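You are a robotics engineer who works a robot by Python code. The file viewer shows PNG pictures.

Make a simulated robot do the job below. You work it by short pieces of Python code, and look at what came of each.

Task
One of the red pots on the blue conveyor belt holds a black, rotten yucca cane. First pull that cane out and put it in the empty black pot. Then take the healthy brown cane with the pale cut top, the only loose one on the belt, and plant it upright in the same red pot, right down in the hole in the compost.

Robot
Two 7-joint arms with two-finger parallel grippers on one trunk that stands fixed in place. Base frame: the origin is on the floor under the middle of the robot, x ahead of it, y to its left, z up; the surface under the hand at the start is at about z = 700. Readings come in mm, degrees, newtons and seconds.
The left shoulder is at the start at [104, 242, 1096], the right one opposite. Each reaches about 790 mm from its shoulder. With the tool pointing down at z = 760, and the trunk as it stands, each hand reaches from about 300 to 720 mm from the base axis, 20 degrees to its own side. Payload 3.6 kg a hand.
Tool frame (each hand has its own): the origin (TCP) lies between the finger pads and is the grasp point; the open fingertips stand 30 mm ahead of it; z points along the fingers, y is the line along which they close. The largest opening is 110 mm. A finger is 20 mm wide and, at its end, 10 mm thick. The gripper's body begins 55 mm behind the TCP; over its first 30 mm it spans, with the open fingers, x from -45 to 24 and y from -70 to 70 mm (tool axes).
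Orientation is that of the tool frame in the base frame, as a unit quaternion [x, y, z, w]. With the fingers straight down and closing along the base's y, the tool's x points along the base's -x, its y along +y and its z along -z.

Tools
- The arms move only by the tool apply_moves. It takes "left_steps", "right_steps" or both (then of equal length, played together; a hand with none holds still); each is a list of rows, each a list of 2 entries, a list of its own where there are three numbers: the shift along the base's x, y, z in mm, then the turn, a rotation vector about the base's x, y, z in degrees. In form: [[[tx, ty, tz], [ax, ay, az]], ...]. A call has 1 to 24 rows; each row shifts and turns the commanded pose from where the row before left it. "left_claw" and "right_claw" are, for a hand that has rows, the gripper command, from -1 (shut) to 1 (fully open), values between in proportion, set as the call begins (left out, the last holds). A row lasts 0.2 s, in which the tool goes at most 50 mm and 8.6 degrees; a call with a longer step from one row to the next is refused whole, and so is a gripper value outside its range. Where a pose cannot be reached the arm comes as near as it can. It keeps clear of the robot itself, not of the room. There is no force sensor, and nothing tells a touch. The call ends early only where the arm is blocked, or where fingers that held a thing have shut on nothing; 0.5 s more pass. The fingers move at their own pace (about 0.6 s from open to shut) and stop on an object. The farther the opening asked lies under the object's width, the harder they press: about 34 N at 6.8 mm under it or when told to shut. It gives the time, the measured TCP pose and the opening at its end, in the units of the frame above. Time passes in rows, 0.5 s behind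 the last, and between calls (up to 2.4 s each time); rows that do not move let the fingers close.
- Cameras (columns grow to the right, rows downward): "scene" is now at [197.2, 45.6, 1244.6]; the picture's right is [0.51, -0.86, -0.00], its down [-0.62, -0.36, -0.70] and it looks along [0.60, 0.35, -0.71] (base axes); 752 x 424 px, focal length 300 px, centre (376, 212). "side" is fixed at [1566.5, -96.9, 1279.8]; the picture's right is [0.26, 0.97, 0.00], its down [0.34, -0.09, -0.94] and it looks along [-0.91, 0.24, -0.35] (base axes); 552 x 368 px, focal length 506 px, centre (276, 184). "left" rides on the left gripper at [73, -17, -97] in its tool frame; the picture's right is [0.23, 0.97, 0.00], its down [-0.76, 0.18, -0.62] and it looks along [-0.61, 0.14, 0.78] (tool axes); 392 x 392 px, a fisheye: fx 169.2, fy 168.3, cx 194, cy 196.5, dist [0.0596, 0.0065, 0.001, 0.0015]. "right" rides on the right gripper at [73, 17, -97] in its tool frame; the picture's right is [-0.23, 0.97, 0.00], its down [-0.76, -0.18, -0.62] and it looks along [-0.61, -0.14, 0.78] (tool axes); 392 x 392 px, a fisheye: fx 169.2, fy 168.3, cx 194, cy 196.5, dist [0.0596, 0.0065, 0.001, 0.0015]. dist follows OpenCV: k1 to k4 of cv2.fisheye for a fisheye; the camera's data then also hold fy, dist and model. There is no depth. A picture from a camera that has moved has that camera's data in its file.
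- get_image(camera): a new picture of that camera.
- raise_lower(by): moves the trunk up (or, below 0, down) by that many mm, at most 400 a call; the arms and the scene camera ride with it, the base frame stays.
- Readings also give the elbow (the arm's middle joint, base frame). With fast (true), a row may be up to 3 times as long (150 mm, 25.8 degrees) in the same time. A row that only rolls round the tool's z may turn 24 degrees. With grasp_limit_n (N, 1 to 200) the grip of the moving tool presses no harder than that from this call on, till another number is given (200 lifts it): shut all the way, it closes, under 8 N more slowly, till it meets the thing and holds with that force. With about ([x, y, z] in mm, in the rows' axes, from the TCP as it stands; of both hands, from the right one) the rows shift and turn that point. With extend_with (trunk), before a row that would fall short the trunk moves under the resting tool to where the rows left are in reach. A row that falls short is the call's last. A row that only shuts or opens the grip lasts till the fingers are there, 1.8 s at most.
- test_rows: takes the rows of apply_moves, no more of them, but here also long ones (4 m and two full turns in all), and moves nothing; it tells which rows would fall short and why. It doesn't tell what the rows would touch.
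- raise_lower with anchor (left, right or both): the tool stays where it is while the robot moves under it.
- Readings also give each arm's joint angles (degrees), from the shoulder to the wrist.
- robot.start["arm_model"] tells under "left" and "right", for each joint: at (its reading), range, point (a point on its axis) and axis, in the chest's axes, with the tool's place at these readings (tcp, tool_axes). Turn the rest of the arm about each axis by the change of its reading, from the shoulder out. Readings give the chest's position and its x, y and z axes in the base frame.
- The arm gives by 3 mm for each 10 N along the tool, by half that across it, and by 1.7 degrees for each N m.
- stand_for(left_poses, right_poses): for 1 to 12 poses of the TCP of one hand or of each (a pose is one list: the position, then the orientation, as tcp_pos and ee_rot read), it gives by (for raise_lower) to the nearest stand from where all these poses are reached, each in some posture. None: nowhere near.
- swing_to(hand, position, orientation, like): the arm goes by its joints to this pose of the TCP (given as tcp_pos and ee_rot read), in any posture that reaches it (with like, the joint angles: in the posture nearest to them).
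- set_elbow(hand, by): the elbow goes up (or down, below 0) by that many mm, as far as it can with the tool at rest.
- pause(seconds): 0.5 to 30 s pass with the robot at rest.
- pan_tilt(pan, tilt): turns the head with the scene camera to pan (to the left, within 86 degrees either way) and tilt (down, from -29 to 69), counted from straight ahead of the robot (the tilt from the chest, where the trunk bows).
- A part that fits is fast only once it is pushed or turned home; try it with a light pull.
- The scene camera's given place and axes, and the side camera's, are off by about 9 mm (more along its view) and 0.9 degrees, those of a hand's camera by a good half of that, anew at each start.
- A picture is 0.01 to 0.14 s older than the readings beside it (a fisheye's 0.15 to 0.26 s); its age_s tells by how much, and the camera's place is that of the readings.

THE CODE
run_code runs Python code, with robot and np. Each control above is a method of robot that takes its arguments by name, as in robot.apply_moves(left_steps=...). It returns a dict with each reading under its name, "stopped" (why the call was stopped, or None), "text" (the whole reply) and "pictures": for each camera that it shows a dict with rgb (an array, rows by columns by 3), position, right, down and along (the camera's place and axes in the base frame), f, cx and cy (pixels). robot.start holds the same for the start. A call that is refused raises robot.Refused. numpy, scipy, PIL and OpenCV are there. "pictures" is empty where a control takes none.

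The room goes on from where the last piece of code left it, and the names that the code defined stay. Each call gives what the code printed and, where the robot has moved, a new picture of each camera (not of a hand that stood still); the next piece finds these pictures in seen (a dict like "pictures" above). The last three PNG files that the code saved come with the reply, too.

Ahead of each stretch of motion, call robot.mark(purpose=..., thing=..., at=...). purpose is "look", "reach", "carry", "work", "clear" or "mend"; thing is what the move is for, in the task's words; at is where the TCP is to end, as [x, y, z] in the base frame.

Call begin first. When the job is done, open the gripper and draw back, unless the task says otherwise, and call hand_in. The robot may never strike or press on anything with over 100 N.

Request:
begin()

```text
The code runs in /workdir/runs/start0.
clock: 0.0
left_tcp_pos: [461.9, 294.5, 1106.8]
left_ee_rot: [0.0, 1.0, 0.0, 0.0]
left_width: 110.2
left_joint angles: [141.8, 56.7, -101.5, 104.7, 163.9, -132.0, 97.6]
left_elbow: [260.9, 489.3, 1215.4]
right_tcp_pos: [469.2, -76.1, 1060.7]
right_ee_rot: [0.0, 1.0, 0.001, 0.0]
right_width: 110.1
right_joint angles: [128.4, 25.0, -92.3, 100.4, -104.6, 115.3, -142.5]
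right_elbow: [371.6, -345.8, 1220.0]
trunk travel left (down, up): [-214.0, 549.0]
chest position: [85.0, 0.2, 1100.2]
chest axes: [[0.9718, -0.0002, -0.2357], [0.0002, 1.0, -0.0001], [0.2357, 0.0001, 0.9718]]
head pan, tilt: [30.5, 45.6]
at 0 s; pictures: scene, right, left, side
```

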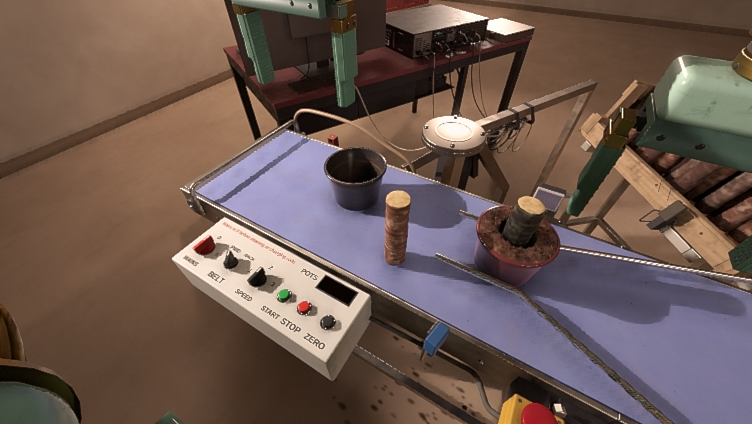

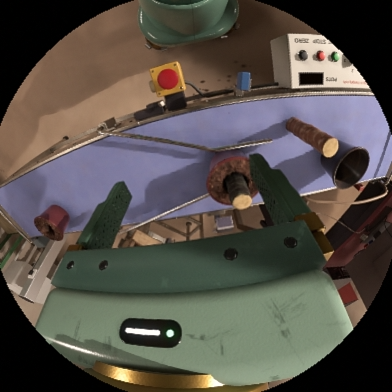

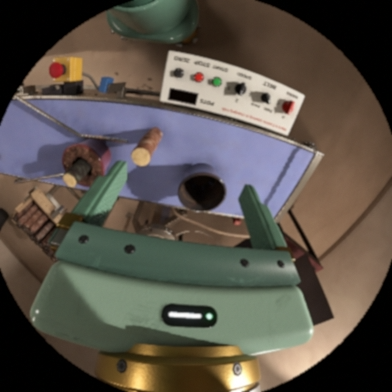

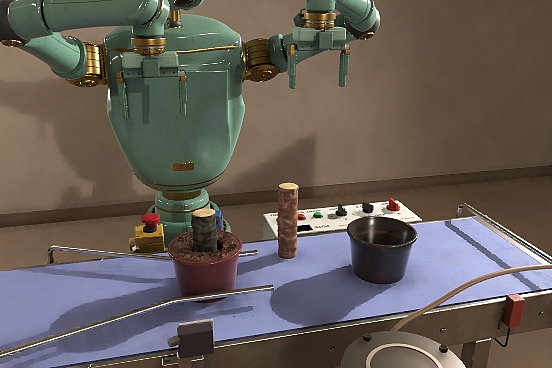

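```python
from PIL import Image
import cv2
S=robot.start
print(S.keys())
for k,p in S['pictures'].items():
    print(k,{a:b for a,b in p.items() if a!='rgb'})
print(S['arm_model'])
def crop(p,box,s,name):
    im=Image.fromarray(p['rgb']).crop(box)
    im=im.resize((im.width*s,im.height*s),Image.BICUBIC); im.save(name)
P=S['pictures']
crop(P['scene'],(310,130,590,310),5,'a.png')
crop(P['side'],(150,170,430,320),5,'b.png')
crop(P['right'],(0,90,392,260),4,'c.png')
```

```text
dict_keys(['stopped', 'text', 'clock', 'left_tcp_pos', 'left_ee_rot', 'left_width', 'left_joint angles', 'left_elbow', 'right_tcp_pos', 'right_ee_rot', 'right_width', 'right_joint angles', 'right_elbow', 'trunk travel left (down, up)', 'chest position', 'chest axes', 'head pan, tilt', 'pictures', 'arm_model'])
scene {'position': array([ 197.2,   45.6, 1244.6]), 'right': array([ 5.068e-01, -8.621e-01, -2.000e-04]), 'down': array([-0.6163, -0.3621, -0.6993]), 'along': array([ 0.6028,  0.3545, -0.7148]), 'f': 299.9, 'cx': 376.0, 'cy': 212.0, 'age_s': 0.037}
right {'position': array([ 396.9,  -60.7, 1158.4]), 'right': array([ 2.266e-01,  9.740e-01, -6.000e-04]), 'down': array([ 0.7628, -0.177 ,  0.6219]), 'along': array([ 0.6056, -0.1414, -0.783 ]), 'f': 169.2, 'cx': 194.0, 'cy': 196.5, 'fy': 168.3, 'dist': array([0.0596, 0.0065, 0.001 , 0.0015]), 'model': 'fisheye', 'age_s': 0.165}
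left {'position': array([ 389.5,  278.4, 1203.5]), 'right': array([-0.2284,  0.9735,  0.    ]), 'down': array([0.7617, 0.1786, 0.6229]), 'along': array([ 0.6064,  0.1423, -0.7824]), 'f': 169.2, 'cx': 194.0, 'cy': 196.5, 'fy': 168.3, 'dist': array([0.0596, 0.0065, 0.001 , 0.0015]), 'model': 'fisheye', 'age_s': 0.155}
side {'position': array([1566.5,  -96.9, 1279.8]), 'right': array([0.2594, 0.9658, 0.    ]), 'down': array([ 0.3372, -0.0906, -0.9371]), 'along': array([-0.905 ,  0.2431, -0.3491]), 'f': 505.5, 'cx': 276.0, 'cy': 184.0, 'age_s': 0.077}
{'left': {'at': [141.85, 56.67, -101.54, 104.7, 163.86, -131.97, 97.56], 'range': [[-66.0, 170.0], [-23.0, 147.0], [-147.0, 147.0], [2.0, 144.0], [-164.0, 164.0], [-164.0, 164.0], [-172.0, 172.0]], 'point': [[19.3, 173.6, 0.2], [19.3, 241.6, 0.2], [51.0, 319.8, 40.6], [144.4, 486.6, 150.3], [210.0, 438.6, 202.6], [318.7, 295.1, 279.7], [331.7, 295.1, 226.2]], 'axis': [[0.0, -1.0, -0.0001], [-0.7868, -0.0001, 0.6173], [-0.3391, -0.8355, -0.4324], [0.6677, 0.11, -0.7363], [-0.5549, 0.7328, -0.3937], [-0.9524, 0.1134, 0.2831], [-0.2363, 0.0002, 0.9717]], 'slides': [False, False, False, False, False, False, False], 'tcp': [363.6, 295.0, 95.1], 'tool_axes': [[-0.9717, -0.0007, -0.2363], [-0.0007, 1.0, -0.0004], [0.2363, -0.0002, -0.9717]]}, 'right': {'at': [128.45, 24.99, -92.29, 100.44, -104.62, 115.27, -142.45], 'range': [[-66.0, 170.0], [-23.0, 147.0], [-147.0, 147.0], [2.0, 144.0], [-164.0, 164.0], [-164.0, 164.0], [-172.0, 172.0]], 'point': [[19.3, -173.8, 0.1], [19.3, -241.8, 0.1], [85.7, -281.4, 52.9], [251.0, -347.3, 182.8], [293.6, -265.4, 211.8], [336.8, -76.0, 236.4], [349.8, -76.0, 182.9]], 'axis': [[0.0, -1.0, -0.0001], [0.6223, 0.0001, -0.7828], [0.7095, -0.4226, 0.564], [-0.6086, 0.0362, 0.7927], [0.2209, 0.9672, 0.1254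], [-0.3951, 0.6865, -0.6104], [0.2355, 0.0, -0.9719]], 'slides': [False, False, False, False, False, False, False], 'tcp': [381.6, -76.0, 51.7], 'tool_axes': [[-0.9719, 0.0, -0.2355], [0.0, 1.0, 0.0], [0.2355, 0.0, -0.9719]]}}
at 0 s; pictures: a.png, b.png, c.png
```

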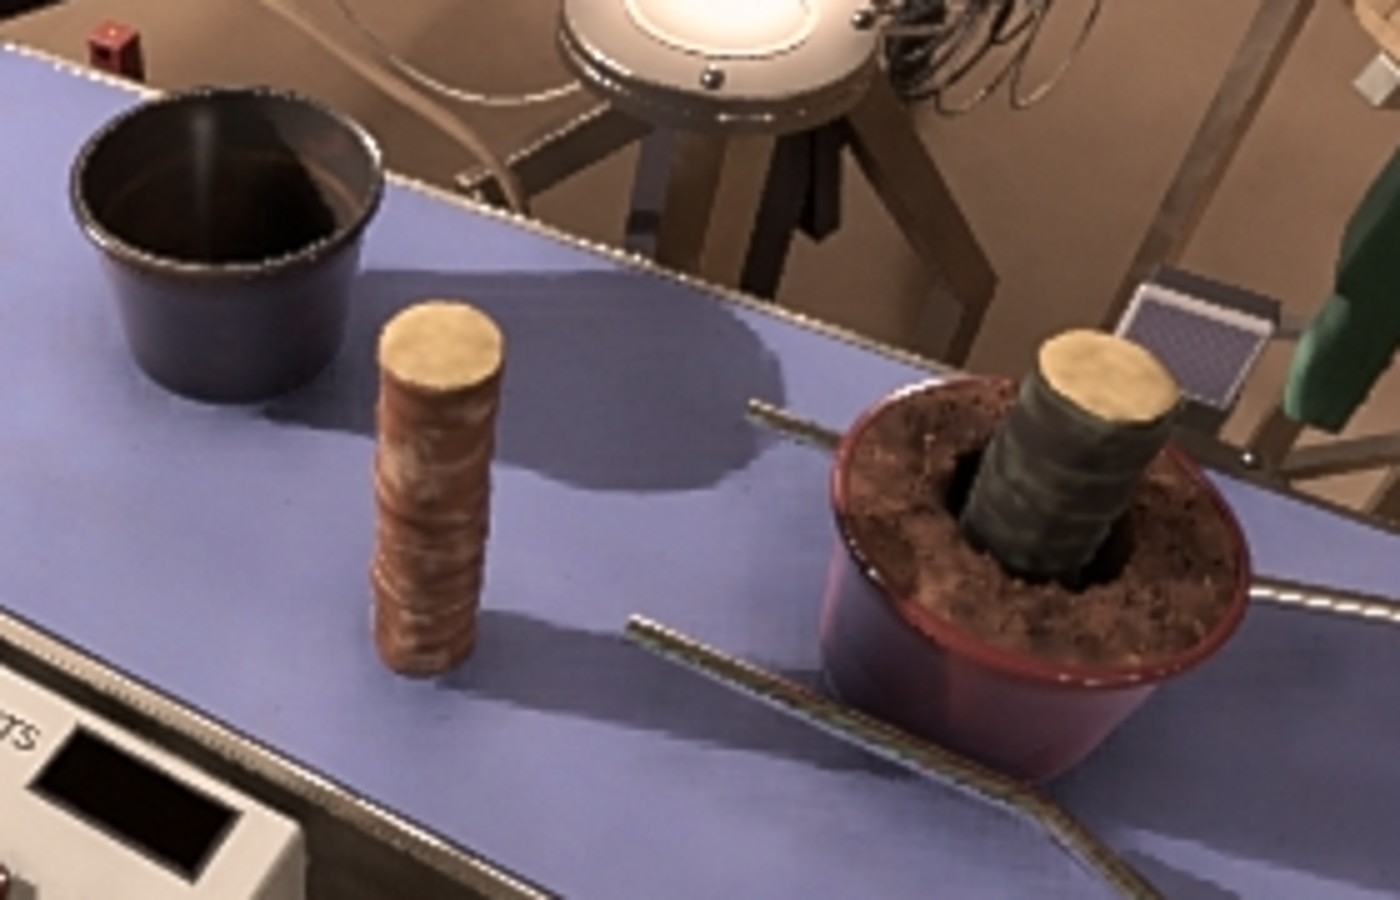

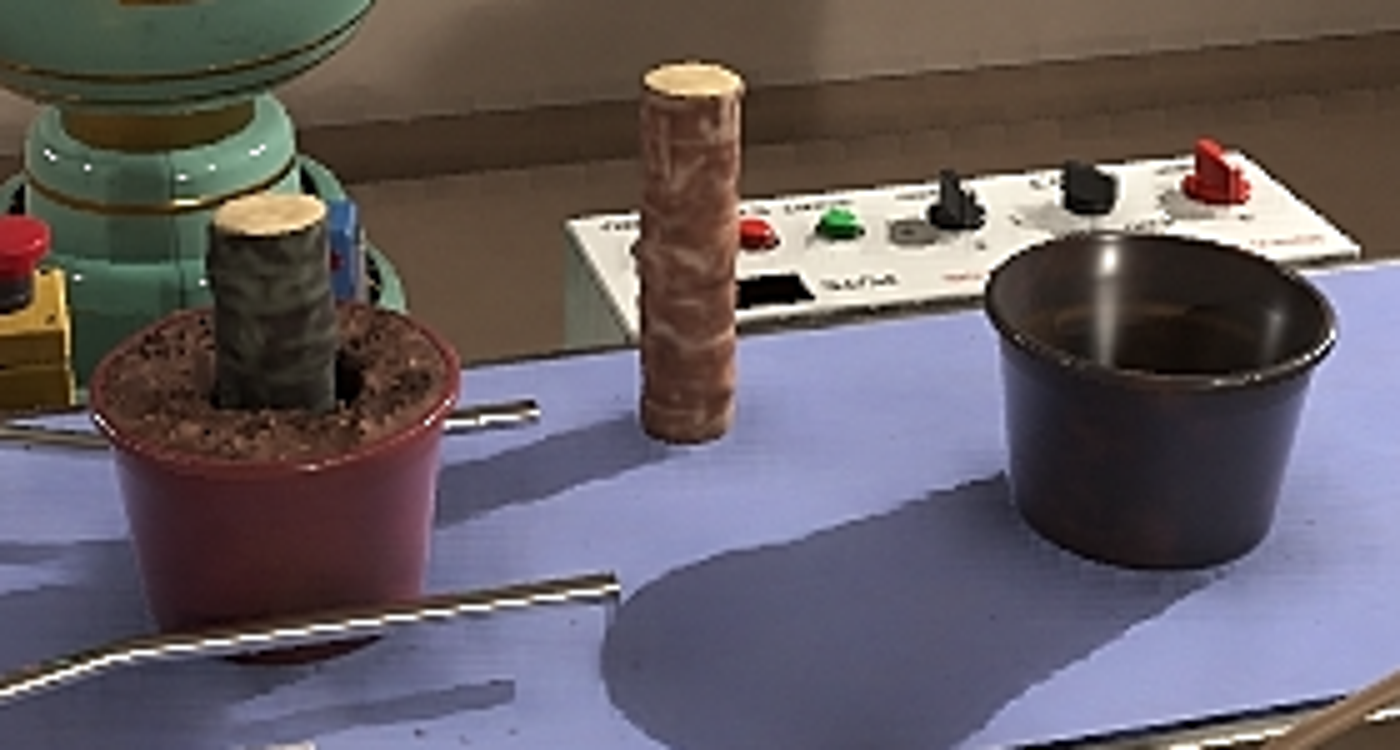

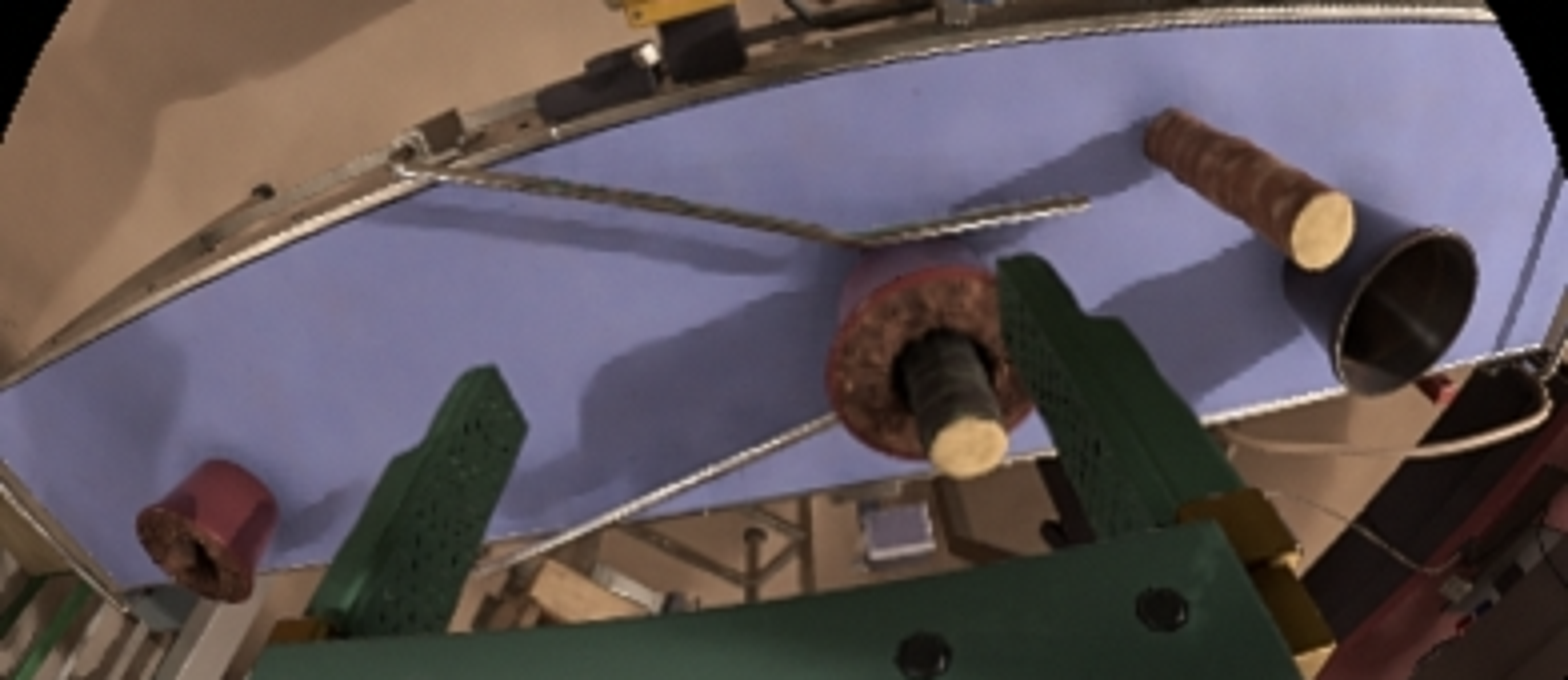

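```python
from scipy.spatial.transform import Rotation as Rot
from scipy.optimize import least_squares
def ray(p,u,v):
    x=(u-p['cx'])/p['f']; y=(v-p['cy'])/p.get('fy',p['f'])
    if p.get('model')=='fisheye':
        td=np.hypot(x,y); k=p['dist']; t=td
        for _ in range(30):
            t=td/(1+k[0]*t**2+k[1]*t**4+k[2]*t**6+k[3]*t**8)
        s=np.sin(t)/max(td,1e-9); d=np.array([x*s,y*s,np.cos(t)])
    else:
        d=np.array([x,y,1.]); d/=np.linalg.norm(d)
    return np.array(p['position'],float), d[0]*np.array(p['right'])+d[1]*np.array(p['down'])+d[2]*np.array(p['along'])
def proj(p,X):
    X=np.atleast_2d(X)-p['position']
    a=X@p['right'];b=X@p['down'];c=X@p['along']
    if p.get('model')=='fisheye':
        r=np.hypot(a,b);t=np.arctan2(r,c);k=p['dist']
        td=t*(1+k[0]*t**2+k[1]*t**4+k[2]*t**6+k[3]*t**8)
        return np.c_[p['cx']+p['f']*td*a/r,p['cy']+p['fy']*td*b/r]
    return np.c_[p['cx']+p['f']*a/c,p['cy']+p['f']*b/c]
def tri(rs):
    A=np.zeros((3,3));b=np.zeros(3)
    for o,d in rs:
        M=np.eye(3)-np.outer(d,d);A+=M;b+=M@o
    X=np.linalg.solve(A,b)
    return X,[round(float(np.linalg.norm(np.cross(X-o,d))),1) for o,d in rs]
def atz(p,u,v,z):
    o,d=ray(p,u,v);return o+d*(z-o[2])/d[2]
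def uv(box,s,x,y): return (box[0]+(x+.5)/s-.5, box[1]+(y+.5)/s-.5)
np.set_printoptions(precision=1,suppress=True)
crop(P['left'],(40,110,260,230),6,'a.png')
bs=(310,130);bd=(150,170);br=(0,90)
bad=[ray(P['scene'],*uv(bs,5,1108,376)),ray(P['side'],*uv(bd,5,271,214)),ray(P['right'],*uv(br,4,968,446))]
good=[ray(P['scene'],*uv(bs,5,441,346)),ray(P['side'],*uv(bd,5,692,79)),ray(P['right'],*uv(br,4,1322,229)),ray(P['left'],141,156.5)]
print(tri(bad),tri(good))
print(tri(bad[:2]),tri(good[:2]),tri(good[2:]))
print(atz(P['scene'],*uv(bs,5,425,675),700),atz(P['side'],*uv(bd,5,687,443),700))
```

```text
(array([652.4,  -2.3, 880.5]), [5.3, 4.7, 9.9]) (array([554.2, 202.6, 879.2]), [7.2, 3.9, 10.3, 5.0])
(array([653.6,   2.3, 882.5]), [0.3, 0.3]) (array([549.2, 206.2, 882.3]), [2.2, 2.2]) (array([560.1, 200.2, 868.7]), [4.7, 4.7])
[539.3 200.1 700. ] [554.  201.9 700. ]
at 0 s; pictures: a.png
```

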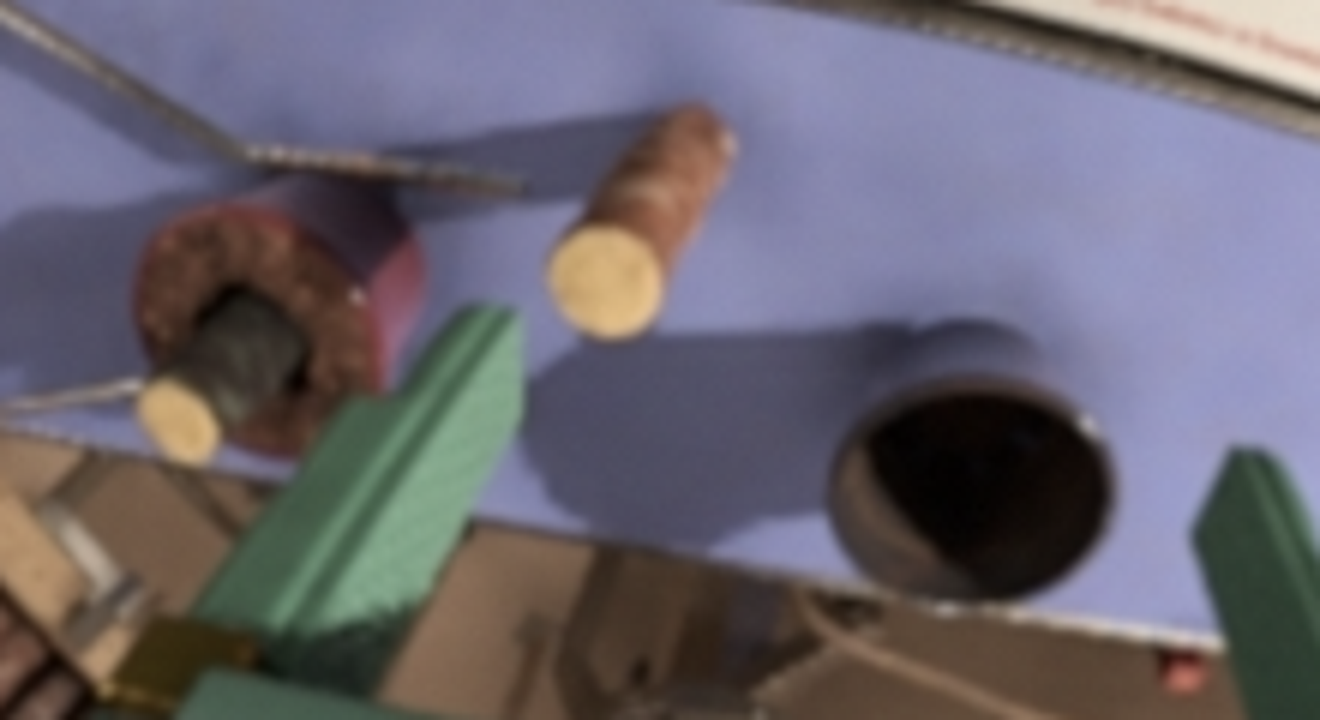

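```python
def avg(cam,n=6):
    ps=[robot.get_image(camera=cam)['pictures'][cam] for _ in range(n)]
    p=dict(ps[-1]); p['rgb']=np.mean([q['rgb'] for q in ps],0).round().astype(np.uint8); return p
P0={c:avg(c) for c in ['scene','side','left','right']}
r=robot.get_image(camera='scene'); print(r['text'])
from PIL import ImageDraw
def gcrop(p,box,s,name,pts=None,step=10,gamma=1.0):
    a=(255*(p['rgb']/255.)**gamma).astype(np.uint8)
    im=Image.fromarray(a).crop(box)
    im=im.resize((im.width*s,im.height*s),Image.BICUBIC); d=ImageDraw.Draw(im)
    for u in range((box[0]//step+1)*step,box[2],step):
        x=(u-box[0]+.5)*s; d.line([(x,0),(x,8)],fill='yellow'); d.text((x-8,9),str(u),fill='yellow')
    for v in range((box[1]//step+1)*step,box[3],step):
        y=(v-box[1]+.5)*s; d.line([(0,y),(8,y)],fill='yellow'); d.text((10,y-5),str(v),fill='yellow')
    if pts is not None:
        for u,v in pts:
            x=(u-box[0]+.5)*s;y=(v-box[1]+.5)*s; d.ellipse([x-1.3,y-1.3,x+1.3,y+1.3],fill='cyan')
    im.save(name)
gcrop(P0['scene'],(160,0,660,424),3,'a.png',step=20)
gcrop(P0['side'],(100,0,500,368),4,'b.png',step=20)
gcrop(P0['right'],(0,0,392,392),4,'c.png',step=20)
```

```text
taken
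at 0 s; pictures: a.png, b.png, c.png
```

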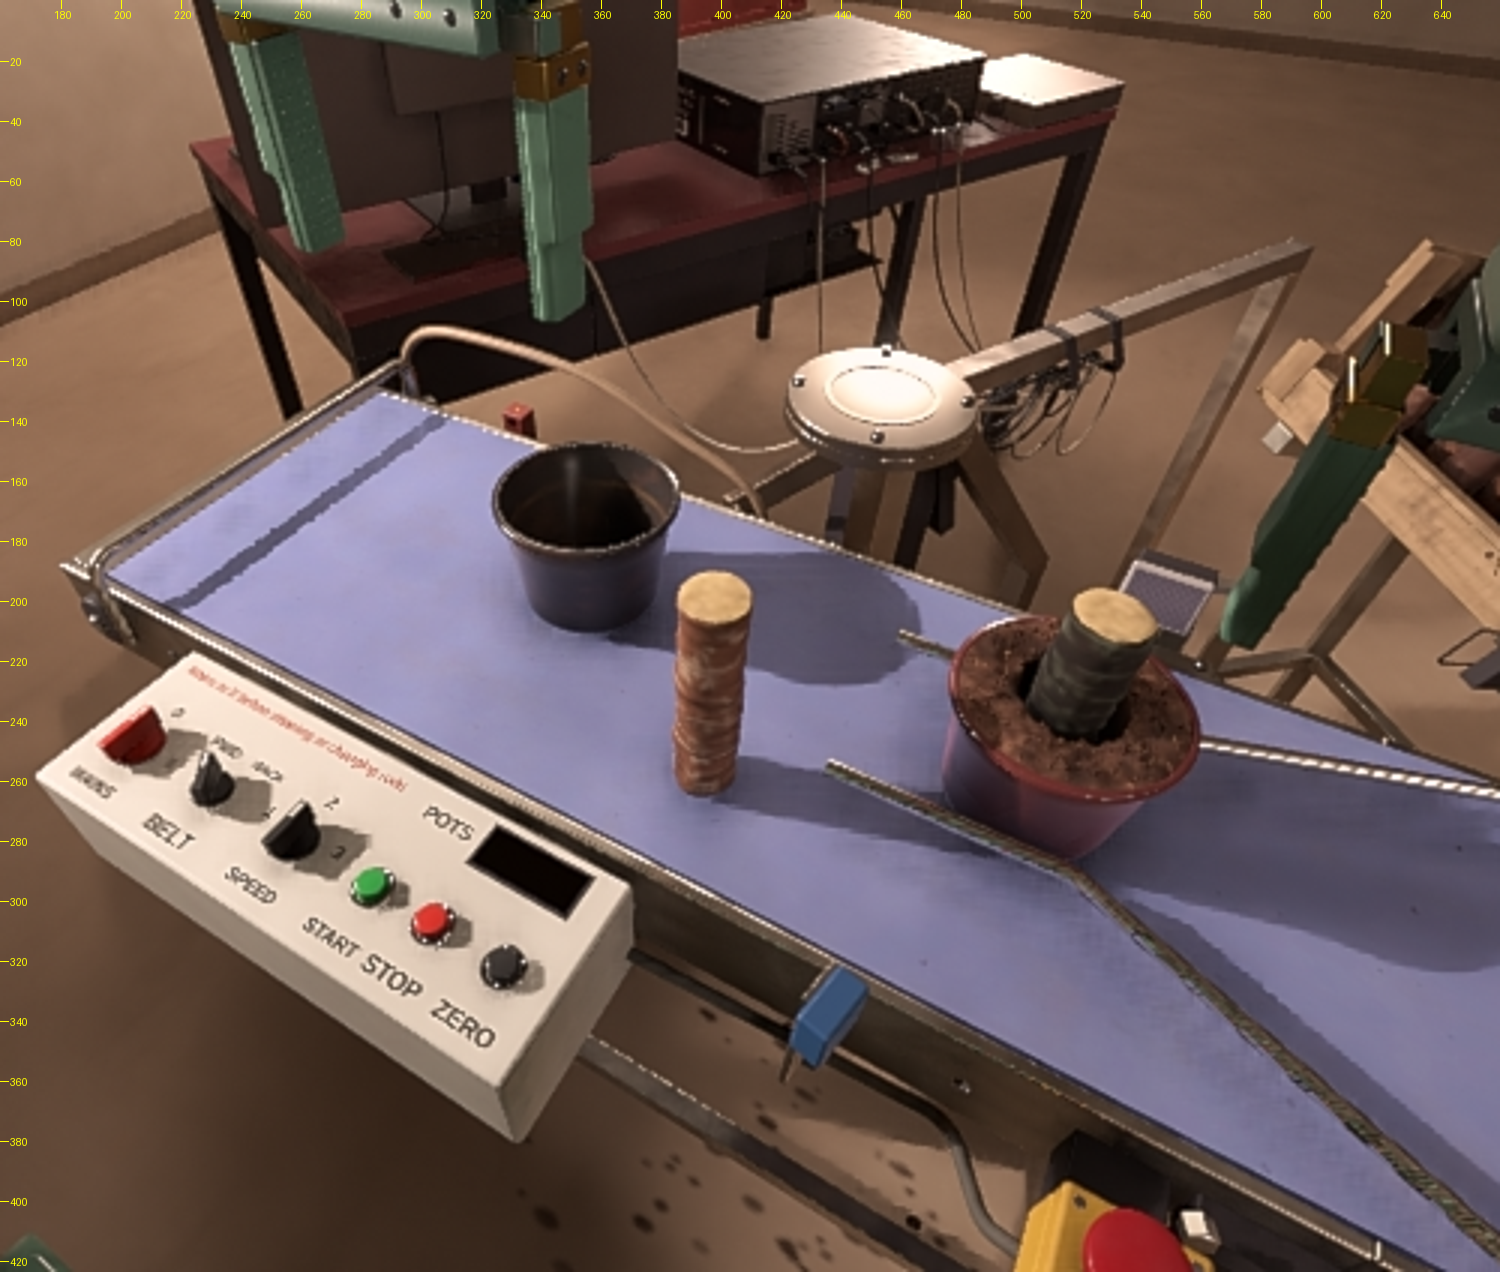

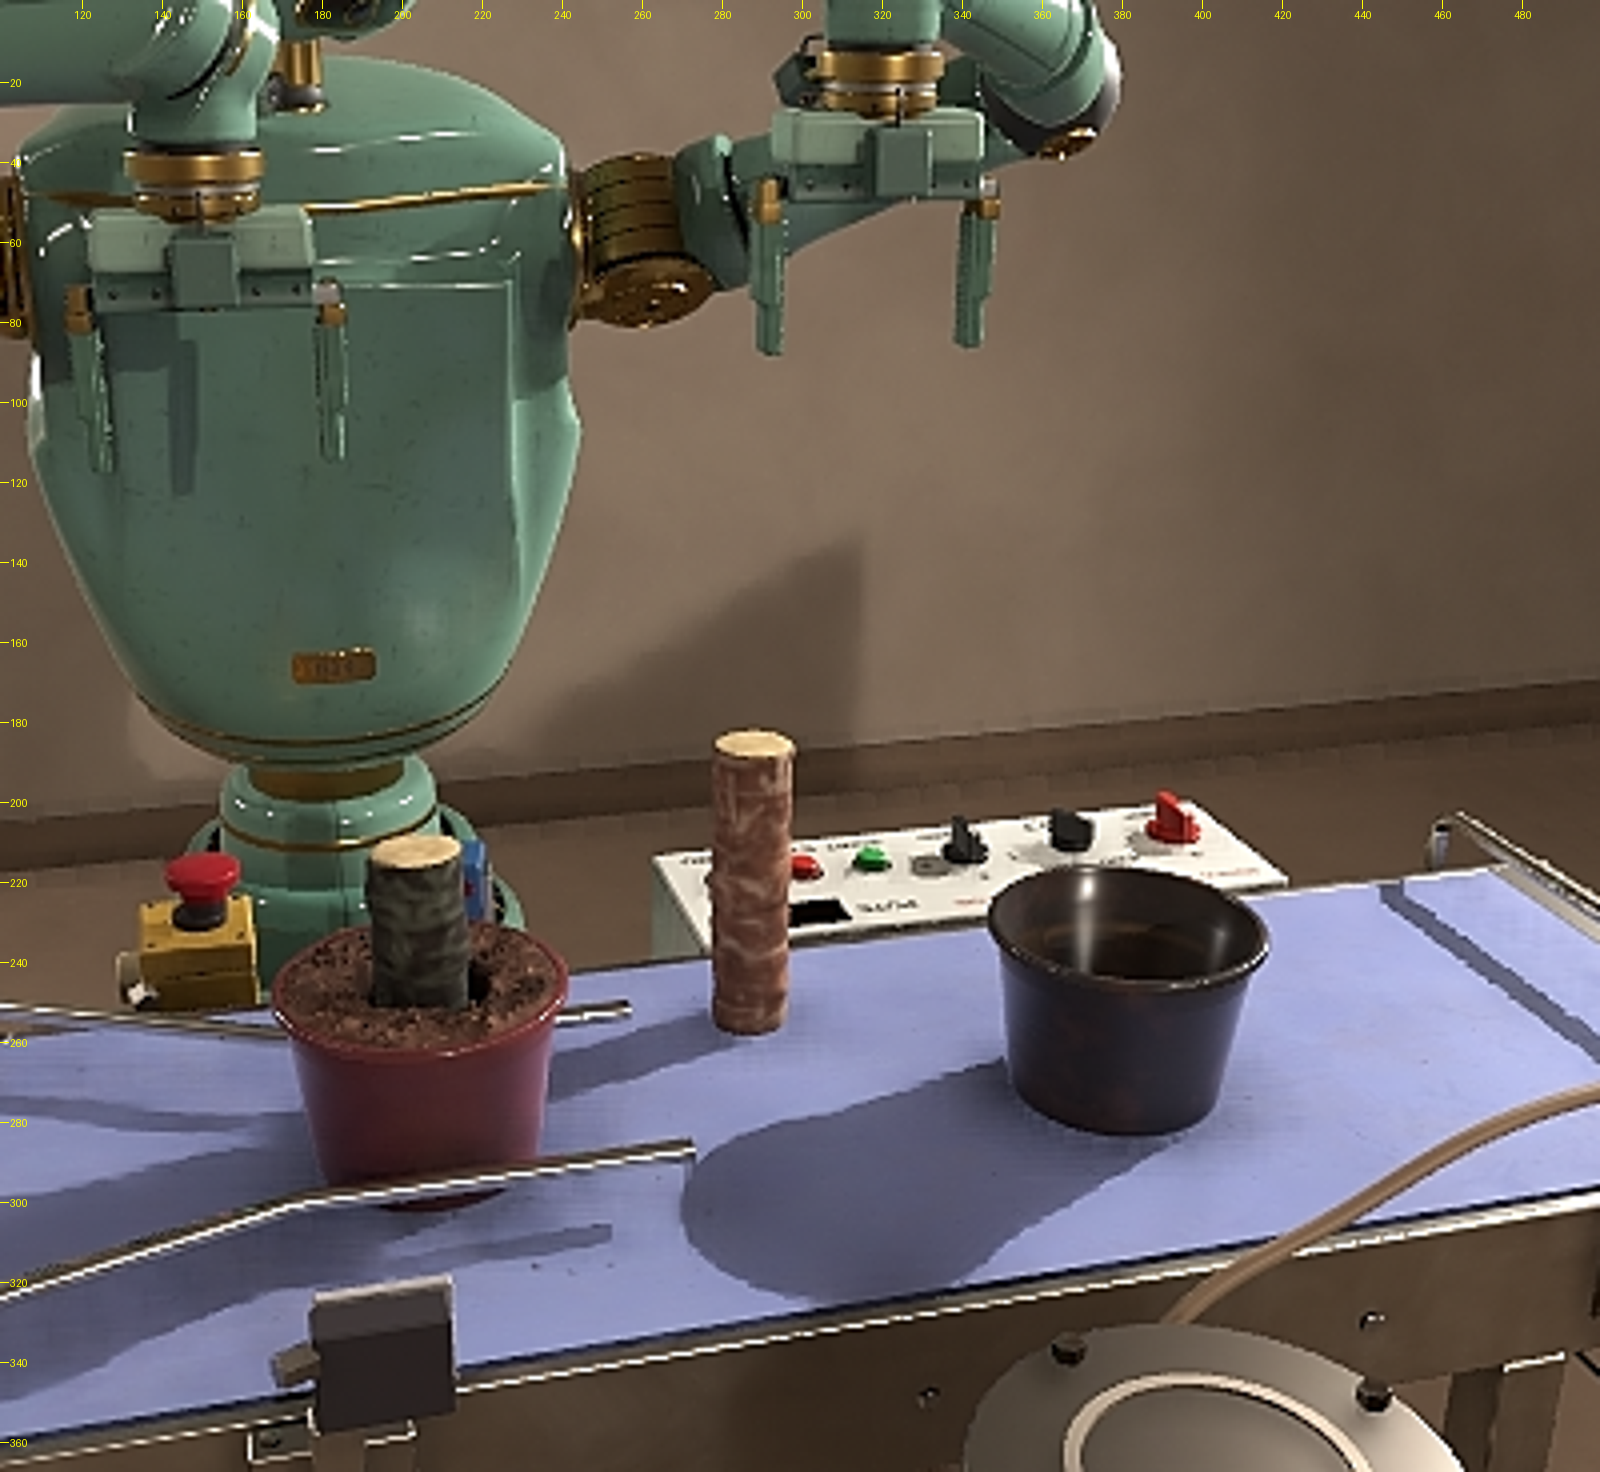

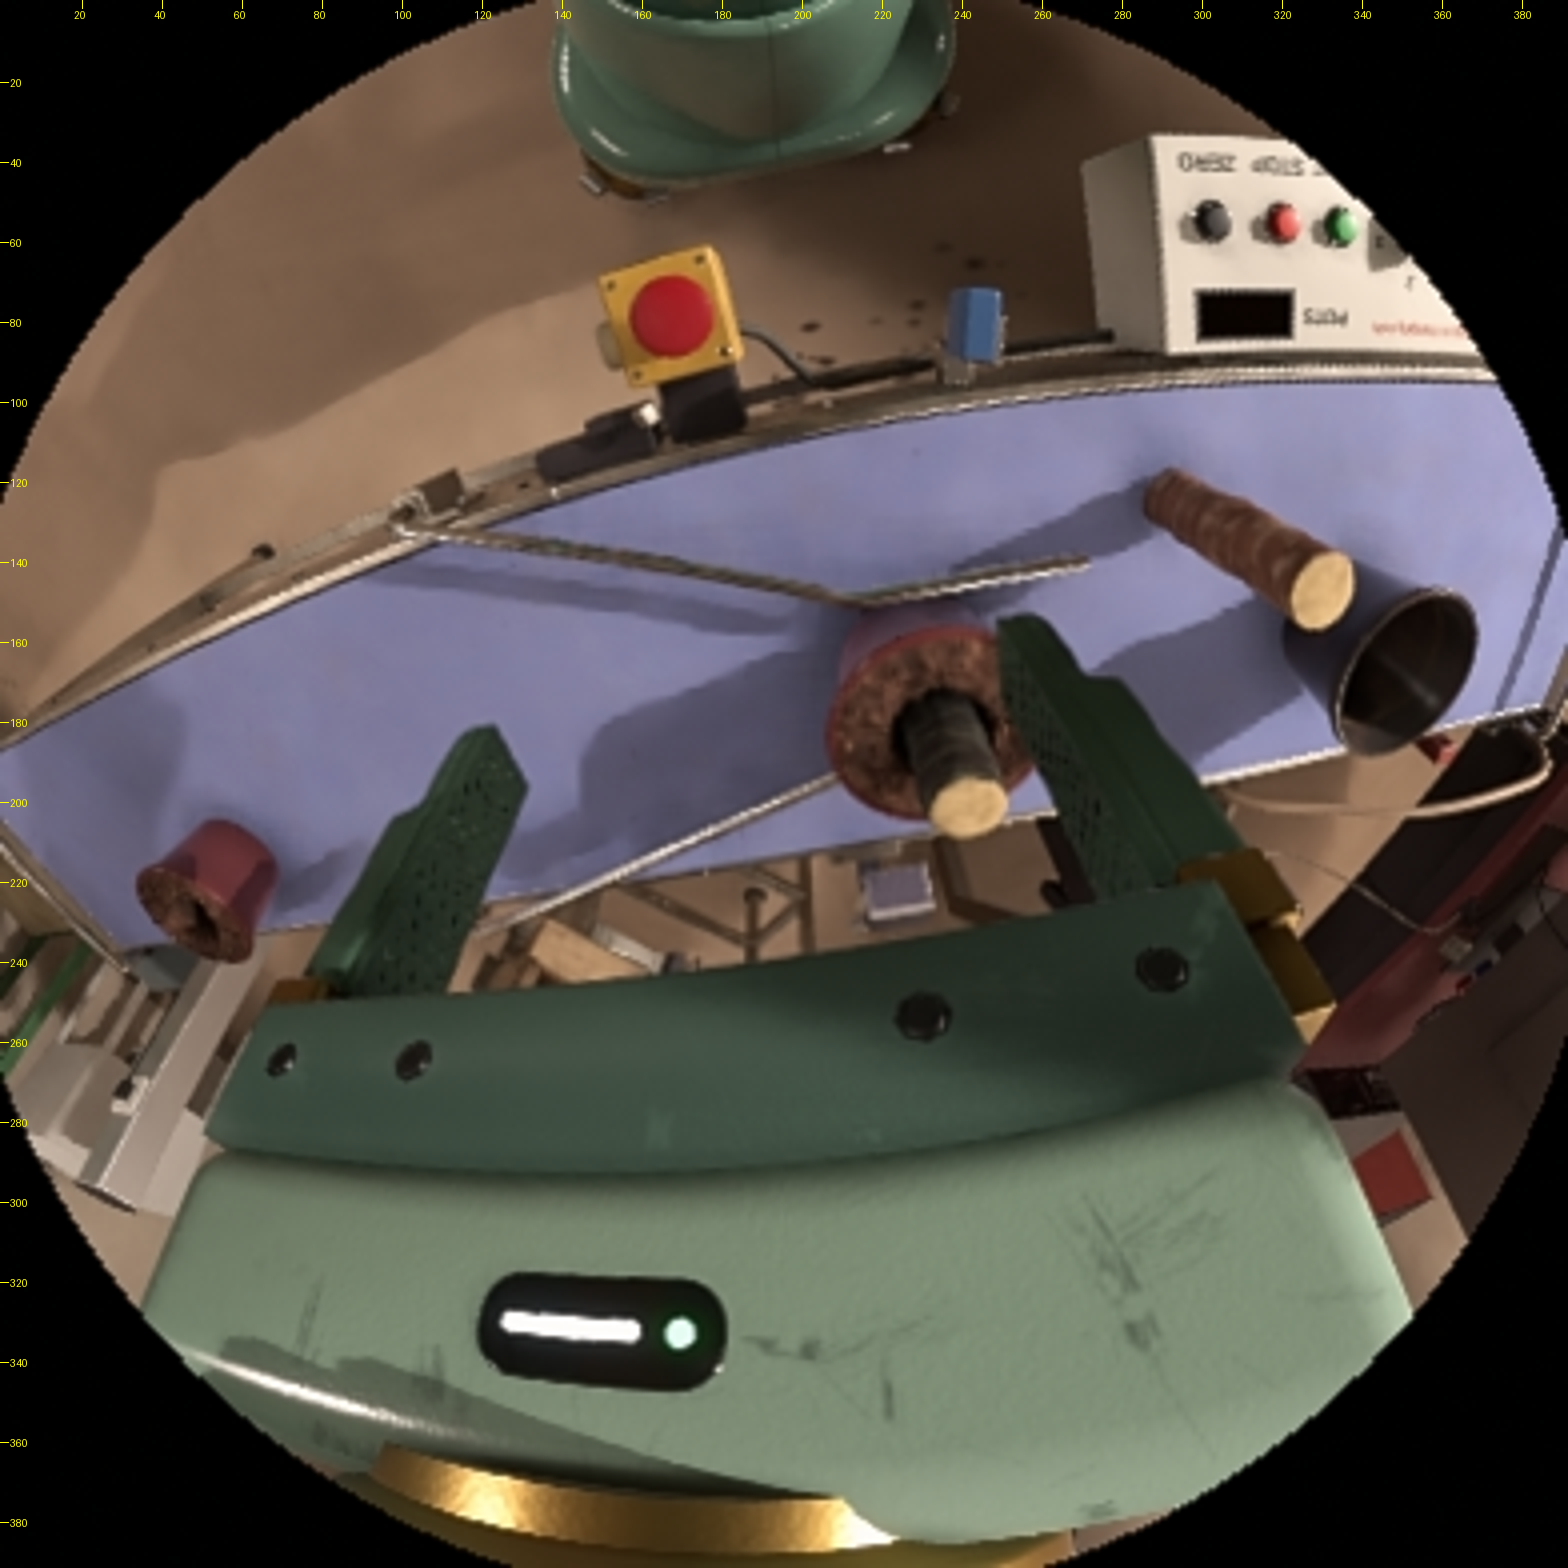

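```python
gcrop(P0['left'],(0,0,392,392),4,'d.png',step=20)
```

```text
at 0 s; pictures: d.png
```

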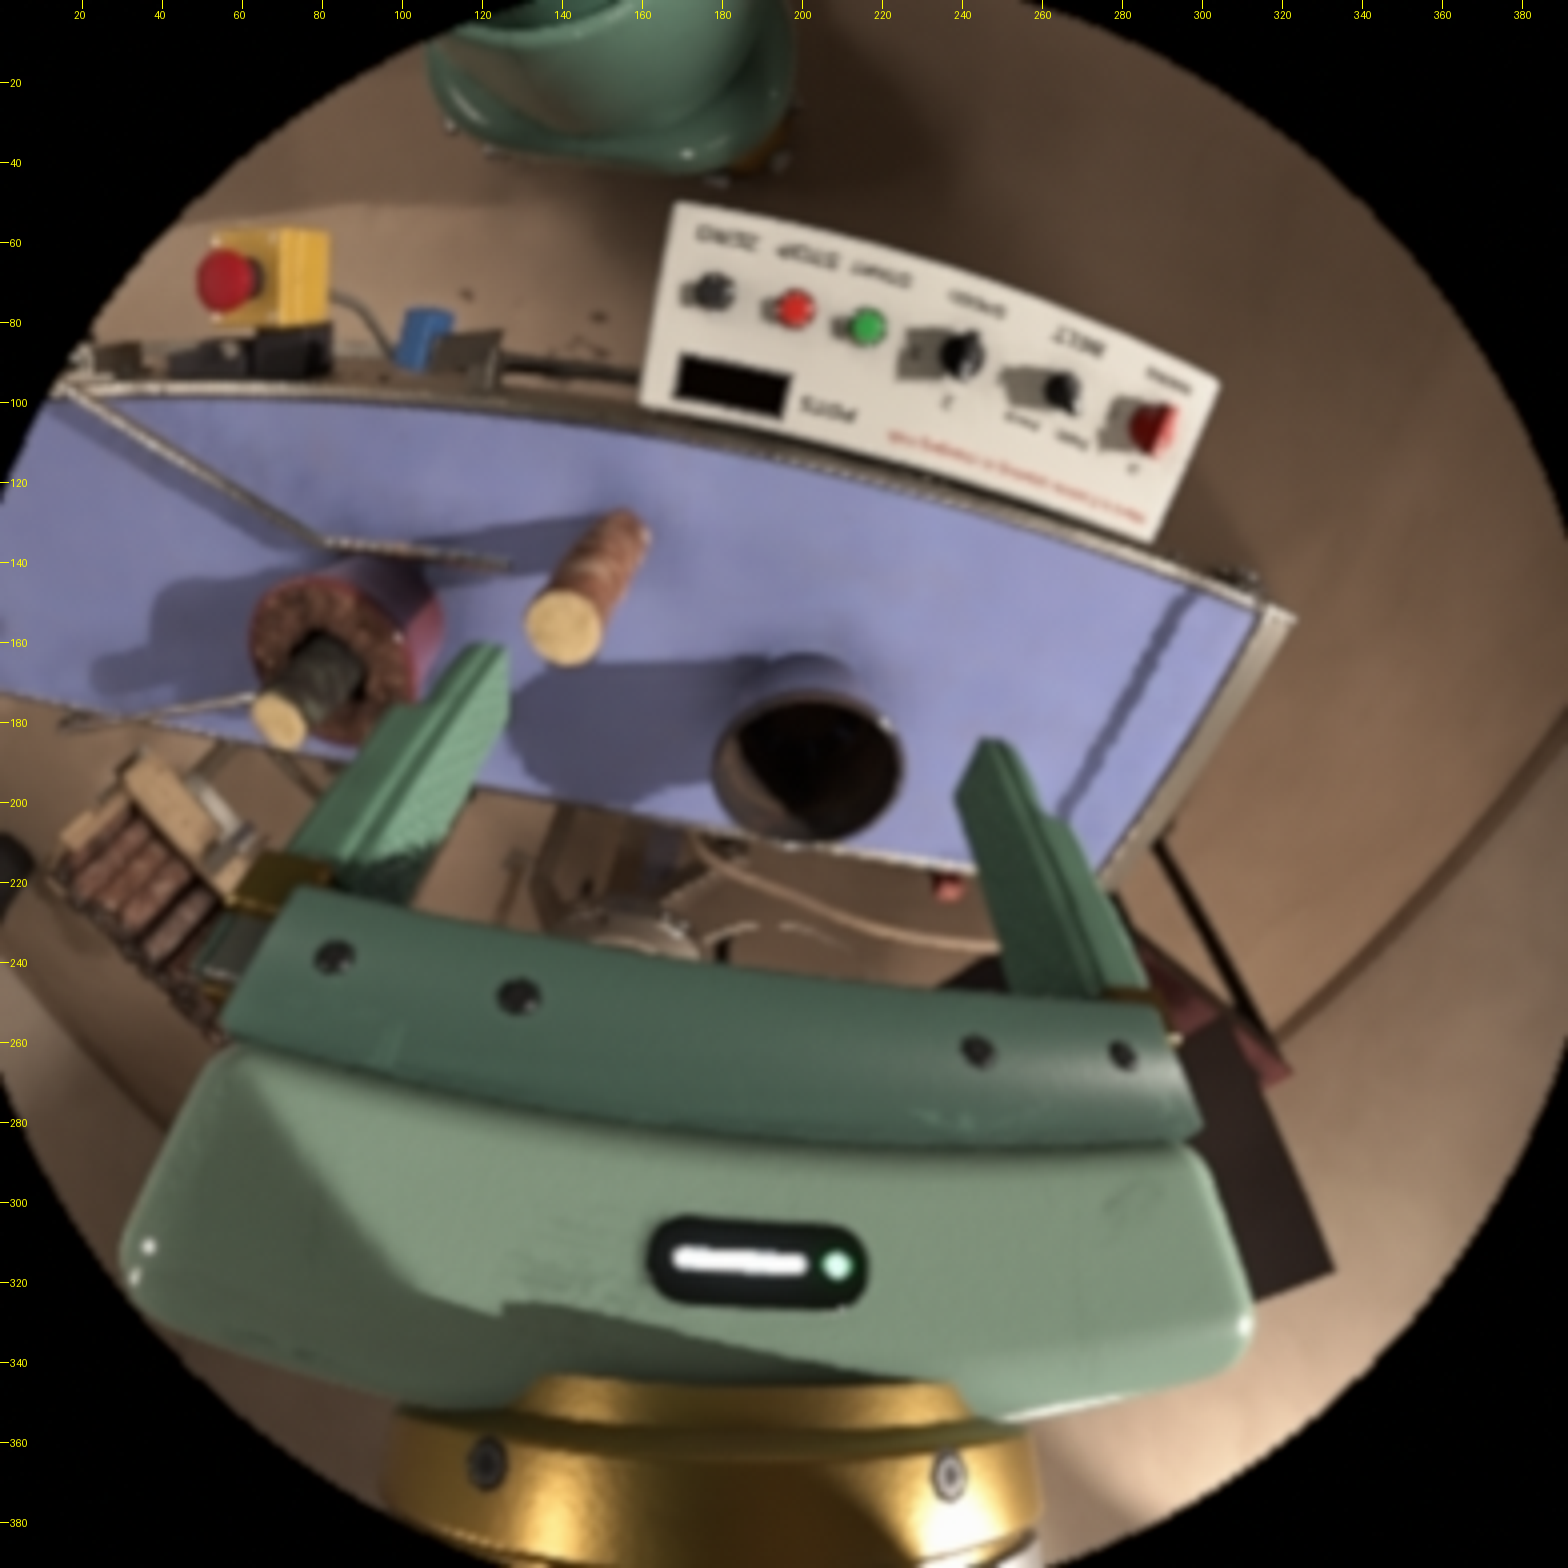

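```python
def cv(box,s,d): return {k:(box[0]+x/s-.5,box[1]+y/s-.5) for k,(x,y) in d.items()}
O0={'scene':cv((160,0),3,dict(good=(714,597),bad=(1114,615),green=(372,884),red=(431,918),zero=(503,964),A=(498,1088),B=(630,886),C=(36,774),D=(194,651),r1=(828,766),r2=(900,635),bend=(1078,877),dfm=(497,824),dfz=(594,878),dnz=(567,918),dnm=(468,860))),
'side':cv((100,0),4,dict(good=(754,744),bad=(416,851),green=(871,853),red=(803,862),A=(654,857),C=(1190,801),D=(1287,878),r1=(630,1009),r2=(694,1147),es=(202,866))),
'right':cv((0,0),4,dict(good=(1322,590),bad=(969,806),green=(1343,225),red=(1285,221),zero=(1213,218),A=(1150,136),B=(1167,353),r1=(1088,564),bend=(860,603),dnz=(1198,289),dnm=(1293,289),dfm=(1294,339),dfz=(1199,339),es=(671,315))),
'left':cv((0,0),4,dict(good=(564,627),bad=(279,720),green=(869,326),red=(796,308),zero=(714,290),A=(676,202),B=(640,403),C=(1220,381),D=(1153,541),r1=(510,566),bend=(325,542),dnz=(680,352),dnm=(792,375),dfm=(783,420),dfz=(673,397),es=(224,280)))}
def tool(st,h,v): return np.array(st[h+'_tcp_pos'])+Rot.from_quat(st[h+'_ee_rot']).apply(v)
# views: (cam, picture, state, obs of free points)
views=[(c,P0[c],S,O0[c]) for c in O0]
known=[] # (cam,pic,X,uv,sigma)
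for k,v in cv((160,0),3,{('left',60):(323,245),('left',-60):(559,312),('right',60):(1240,637)}).items(): known.append(('scene',P0['scene'],tool(S,k[0],[0,k[1],30]),v,1.2))
for k,v in cv((100,0),4,{('left',-60):(770,352),('left',60):(969,345),('right',-60):(103,470),('right',60):(335,458)}).items(): known.append(('side',P0['side'],tool(S,k[0],[0,k[1],30]),v,.6))
HT={'right':cv((0,0),4,{(1,-1):(495,727),(-1,-1):(527,787),(1,1):(1000,620)}),'left':cv((0,0),4,{(1,-1):(503,648),(-1,-1):(508,715),(1,1):(981,740),(-1,1):(955,797)})}
HS={'right':cv((0,0),4,{0:(282,1059),1:(414,1059),2:(922,1016),3:(1161,969)}),'left':cv((0,0),4,{0:(334,958),1:(519,996),2:(978,1051),3:(1123,1055)})}
cams=['scene','side','left','right']
def corr(p,e):
    q=dict(p);M=np.c_[p['right'],p['down'],p['along']]
    q['position']=p['position']+M@e[:3]
    M2=M@Rot.from_rotvec(np.radians(e[3:6])).as_matrix()
    q['right'],q['down'],q['along']=M2.T
    return q
def ba(verbose=True):
    names=sorted({k for v in views for k in v[3]})
    names=[n for n in names if sum(n in v[3] for v in views)>1]
    X0=np.array([tri([ray(v[1],*v[3][n]) for v in views if n in v[3]])[0] for n in names])
    def res(x,lab=None):
        E={c:x[6*i:6*i+6] for i,c in enumerate(cams)}; g=x[24:29]; X=dict(zip(names,x[29:].reshape(-1,3))); r=[]
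        def add(l,v,s):
            r.append(np.ravel(v)/s)
            if lab is not None: lab.append((l,np.ravel(v)))
        for c in cams:
            k=1 if c in('scene','side') else .6
            r.append(E[c]/(np.array([5,5,8,.55,.55,.55])*k))
        for j,(c,p,st,o) in enumerate(views):
            q=corr(p,E[c])
            for n in o:
                if n in X: add((c,j,n),proj(q,X[n])[0]-o[n],.6)
        for c,p,Xk,u,s in known: add((c,'known'),proj(corr(p,E[c]),Xk)[0]-u,s)
        for h in HT:
            q=corr(P0[h],E[h])
            for (a,b),u in HT[h].items(): add((h,'tip',a,b),proj(q,tool(S,h,[a*g[0],b*55,30]))[0]-u,1.0)
            for i,u in HS[h].items(): add((h,'screw',i),proj(q,tool(S,h,[g[1],[-g[3],-g[4],g[4],g[3]][i],g[2]]))[0]-u,.7)
        return np.concatenate(r)
    x0=np.r_[np.zeros(24),8,20,-62,45,24,X0.ravel()]
    s=least_squares(res,x0,loss='soft_l1',f_scale=2)
    lab=[];res(s.x,lab)
    if verbose:
        for l,v in lab:
            if np.abs(v).max()>.9: print(l,v)
    E={c:s.x[6*i:6*i+6] for i,c in enumerate(cams)}
    print('cost',s.cost,'g',s.x[24:29])
    for c in cams: print(c,np.round(E[c],2).tolist())
    return E,dict(zip(names,s.x[29:].reshape(-1,3)))
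E,X=ba();print(X)
```

```text
('scene', 0, 'bad') [0.2 1. ]
('scene', 0, 'bend') [-1.  -0.3]
('right', 2, 'bend') [-1.9 -0. ]
('scene', 'known') [-0.9 -0.8]
('scene', 'known') [ 0.4 -1. ]
('right', 'tip', -1, -1) [ 1.  -0.3]
('left', 'tip', 1, -1) [ 1.8 -0. ]
cost 34.06966480663884 g [  8.9  23.5 -63.5  44.8  24.5]
scene [5.58, 3.91, 12.95, -0.39, -0.0, -0.16]
side [2.46, -1.04, -2.32, -0.44, -0.21, -0.46]
left [6.59, -5.13, -8.63, 0.4, -0.06, 0.35]
right [7.9, -3.93, 2.79, 0.16, 0.44, 0.16]
{'A': array([307.5, 200.9, 698.3]), 'B': array([448.8, 200.9, 700.7]), 'C': array([307.3, 613.8, 699.4]), 'D': array([447.6, 615.3, 698.9]), 'bad': array([651.8,   0.6, 873.7]), 'bend': array([580.8, -40.8, 730.4]), 'dfm': array([441.1, 302.4, 703.5]), 'dfz': array([440.2, 223.4, 704. ]), 'dnm': array([408. , 300.8, 705.3]), 'dnz': array([407.5, 222.5, 705.7]), 'es': array([ 378.3, -103.6,  754.8]), 'good': array([550.3, 202.9, 873.8]), 'green': array([362.2, 342. , 708.7]), 'r1': array([579.8, 123.1, 731.7]), 'r2': array([724.9, 123.3, 730.3]), 'red': array([362.8, 293.1, 708.7]), 'zero': array([362.2, 237.3, 707.8])}
at 0 s; pictures: none, as the robot has not moved
```

```python
gcrop(P0['scene'],(465,185,570,295),12,'a.png',gamma=.7)
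gcrop(P0['side'],(160,200,250,310),12,'b.png',gamma=.7)
gcrop(P0['right'],(200,145,270,215),16,'c.png',gamma=.7)
```

```text
at 0 s; pictures: a.png, b.png, c.png
```

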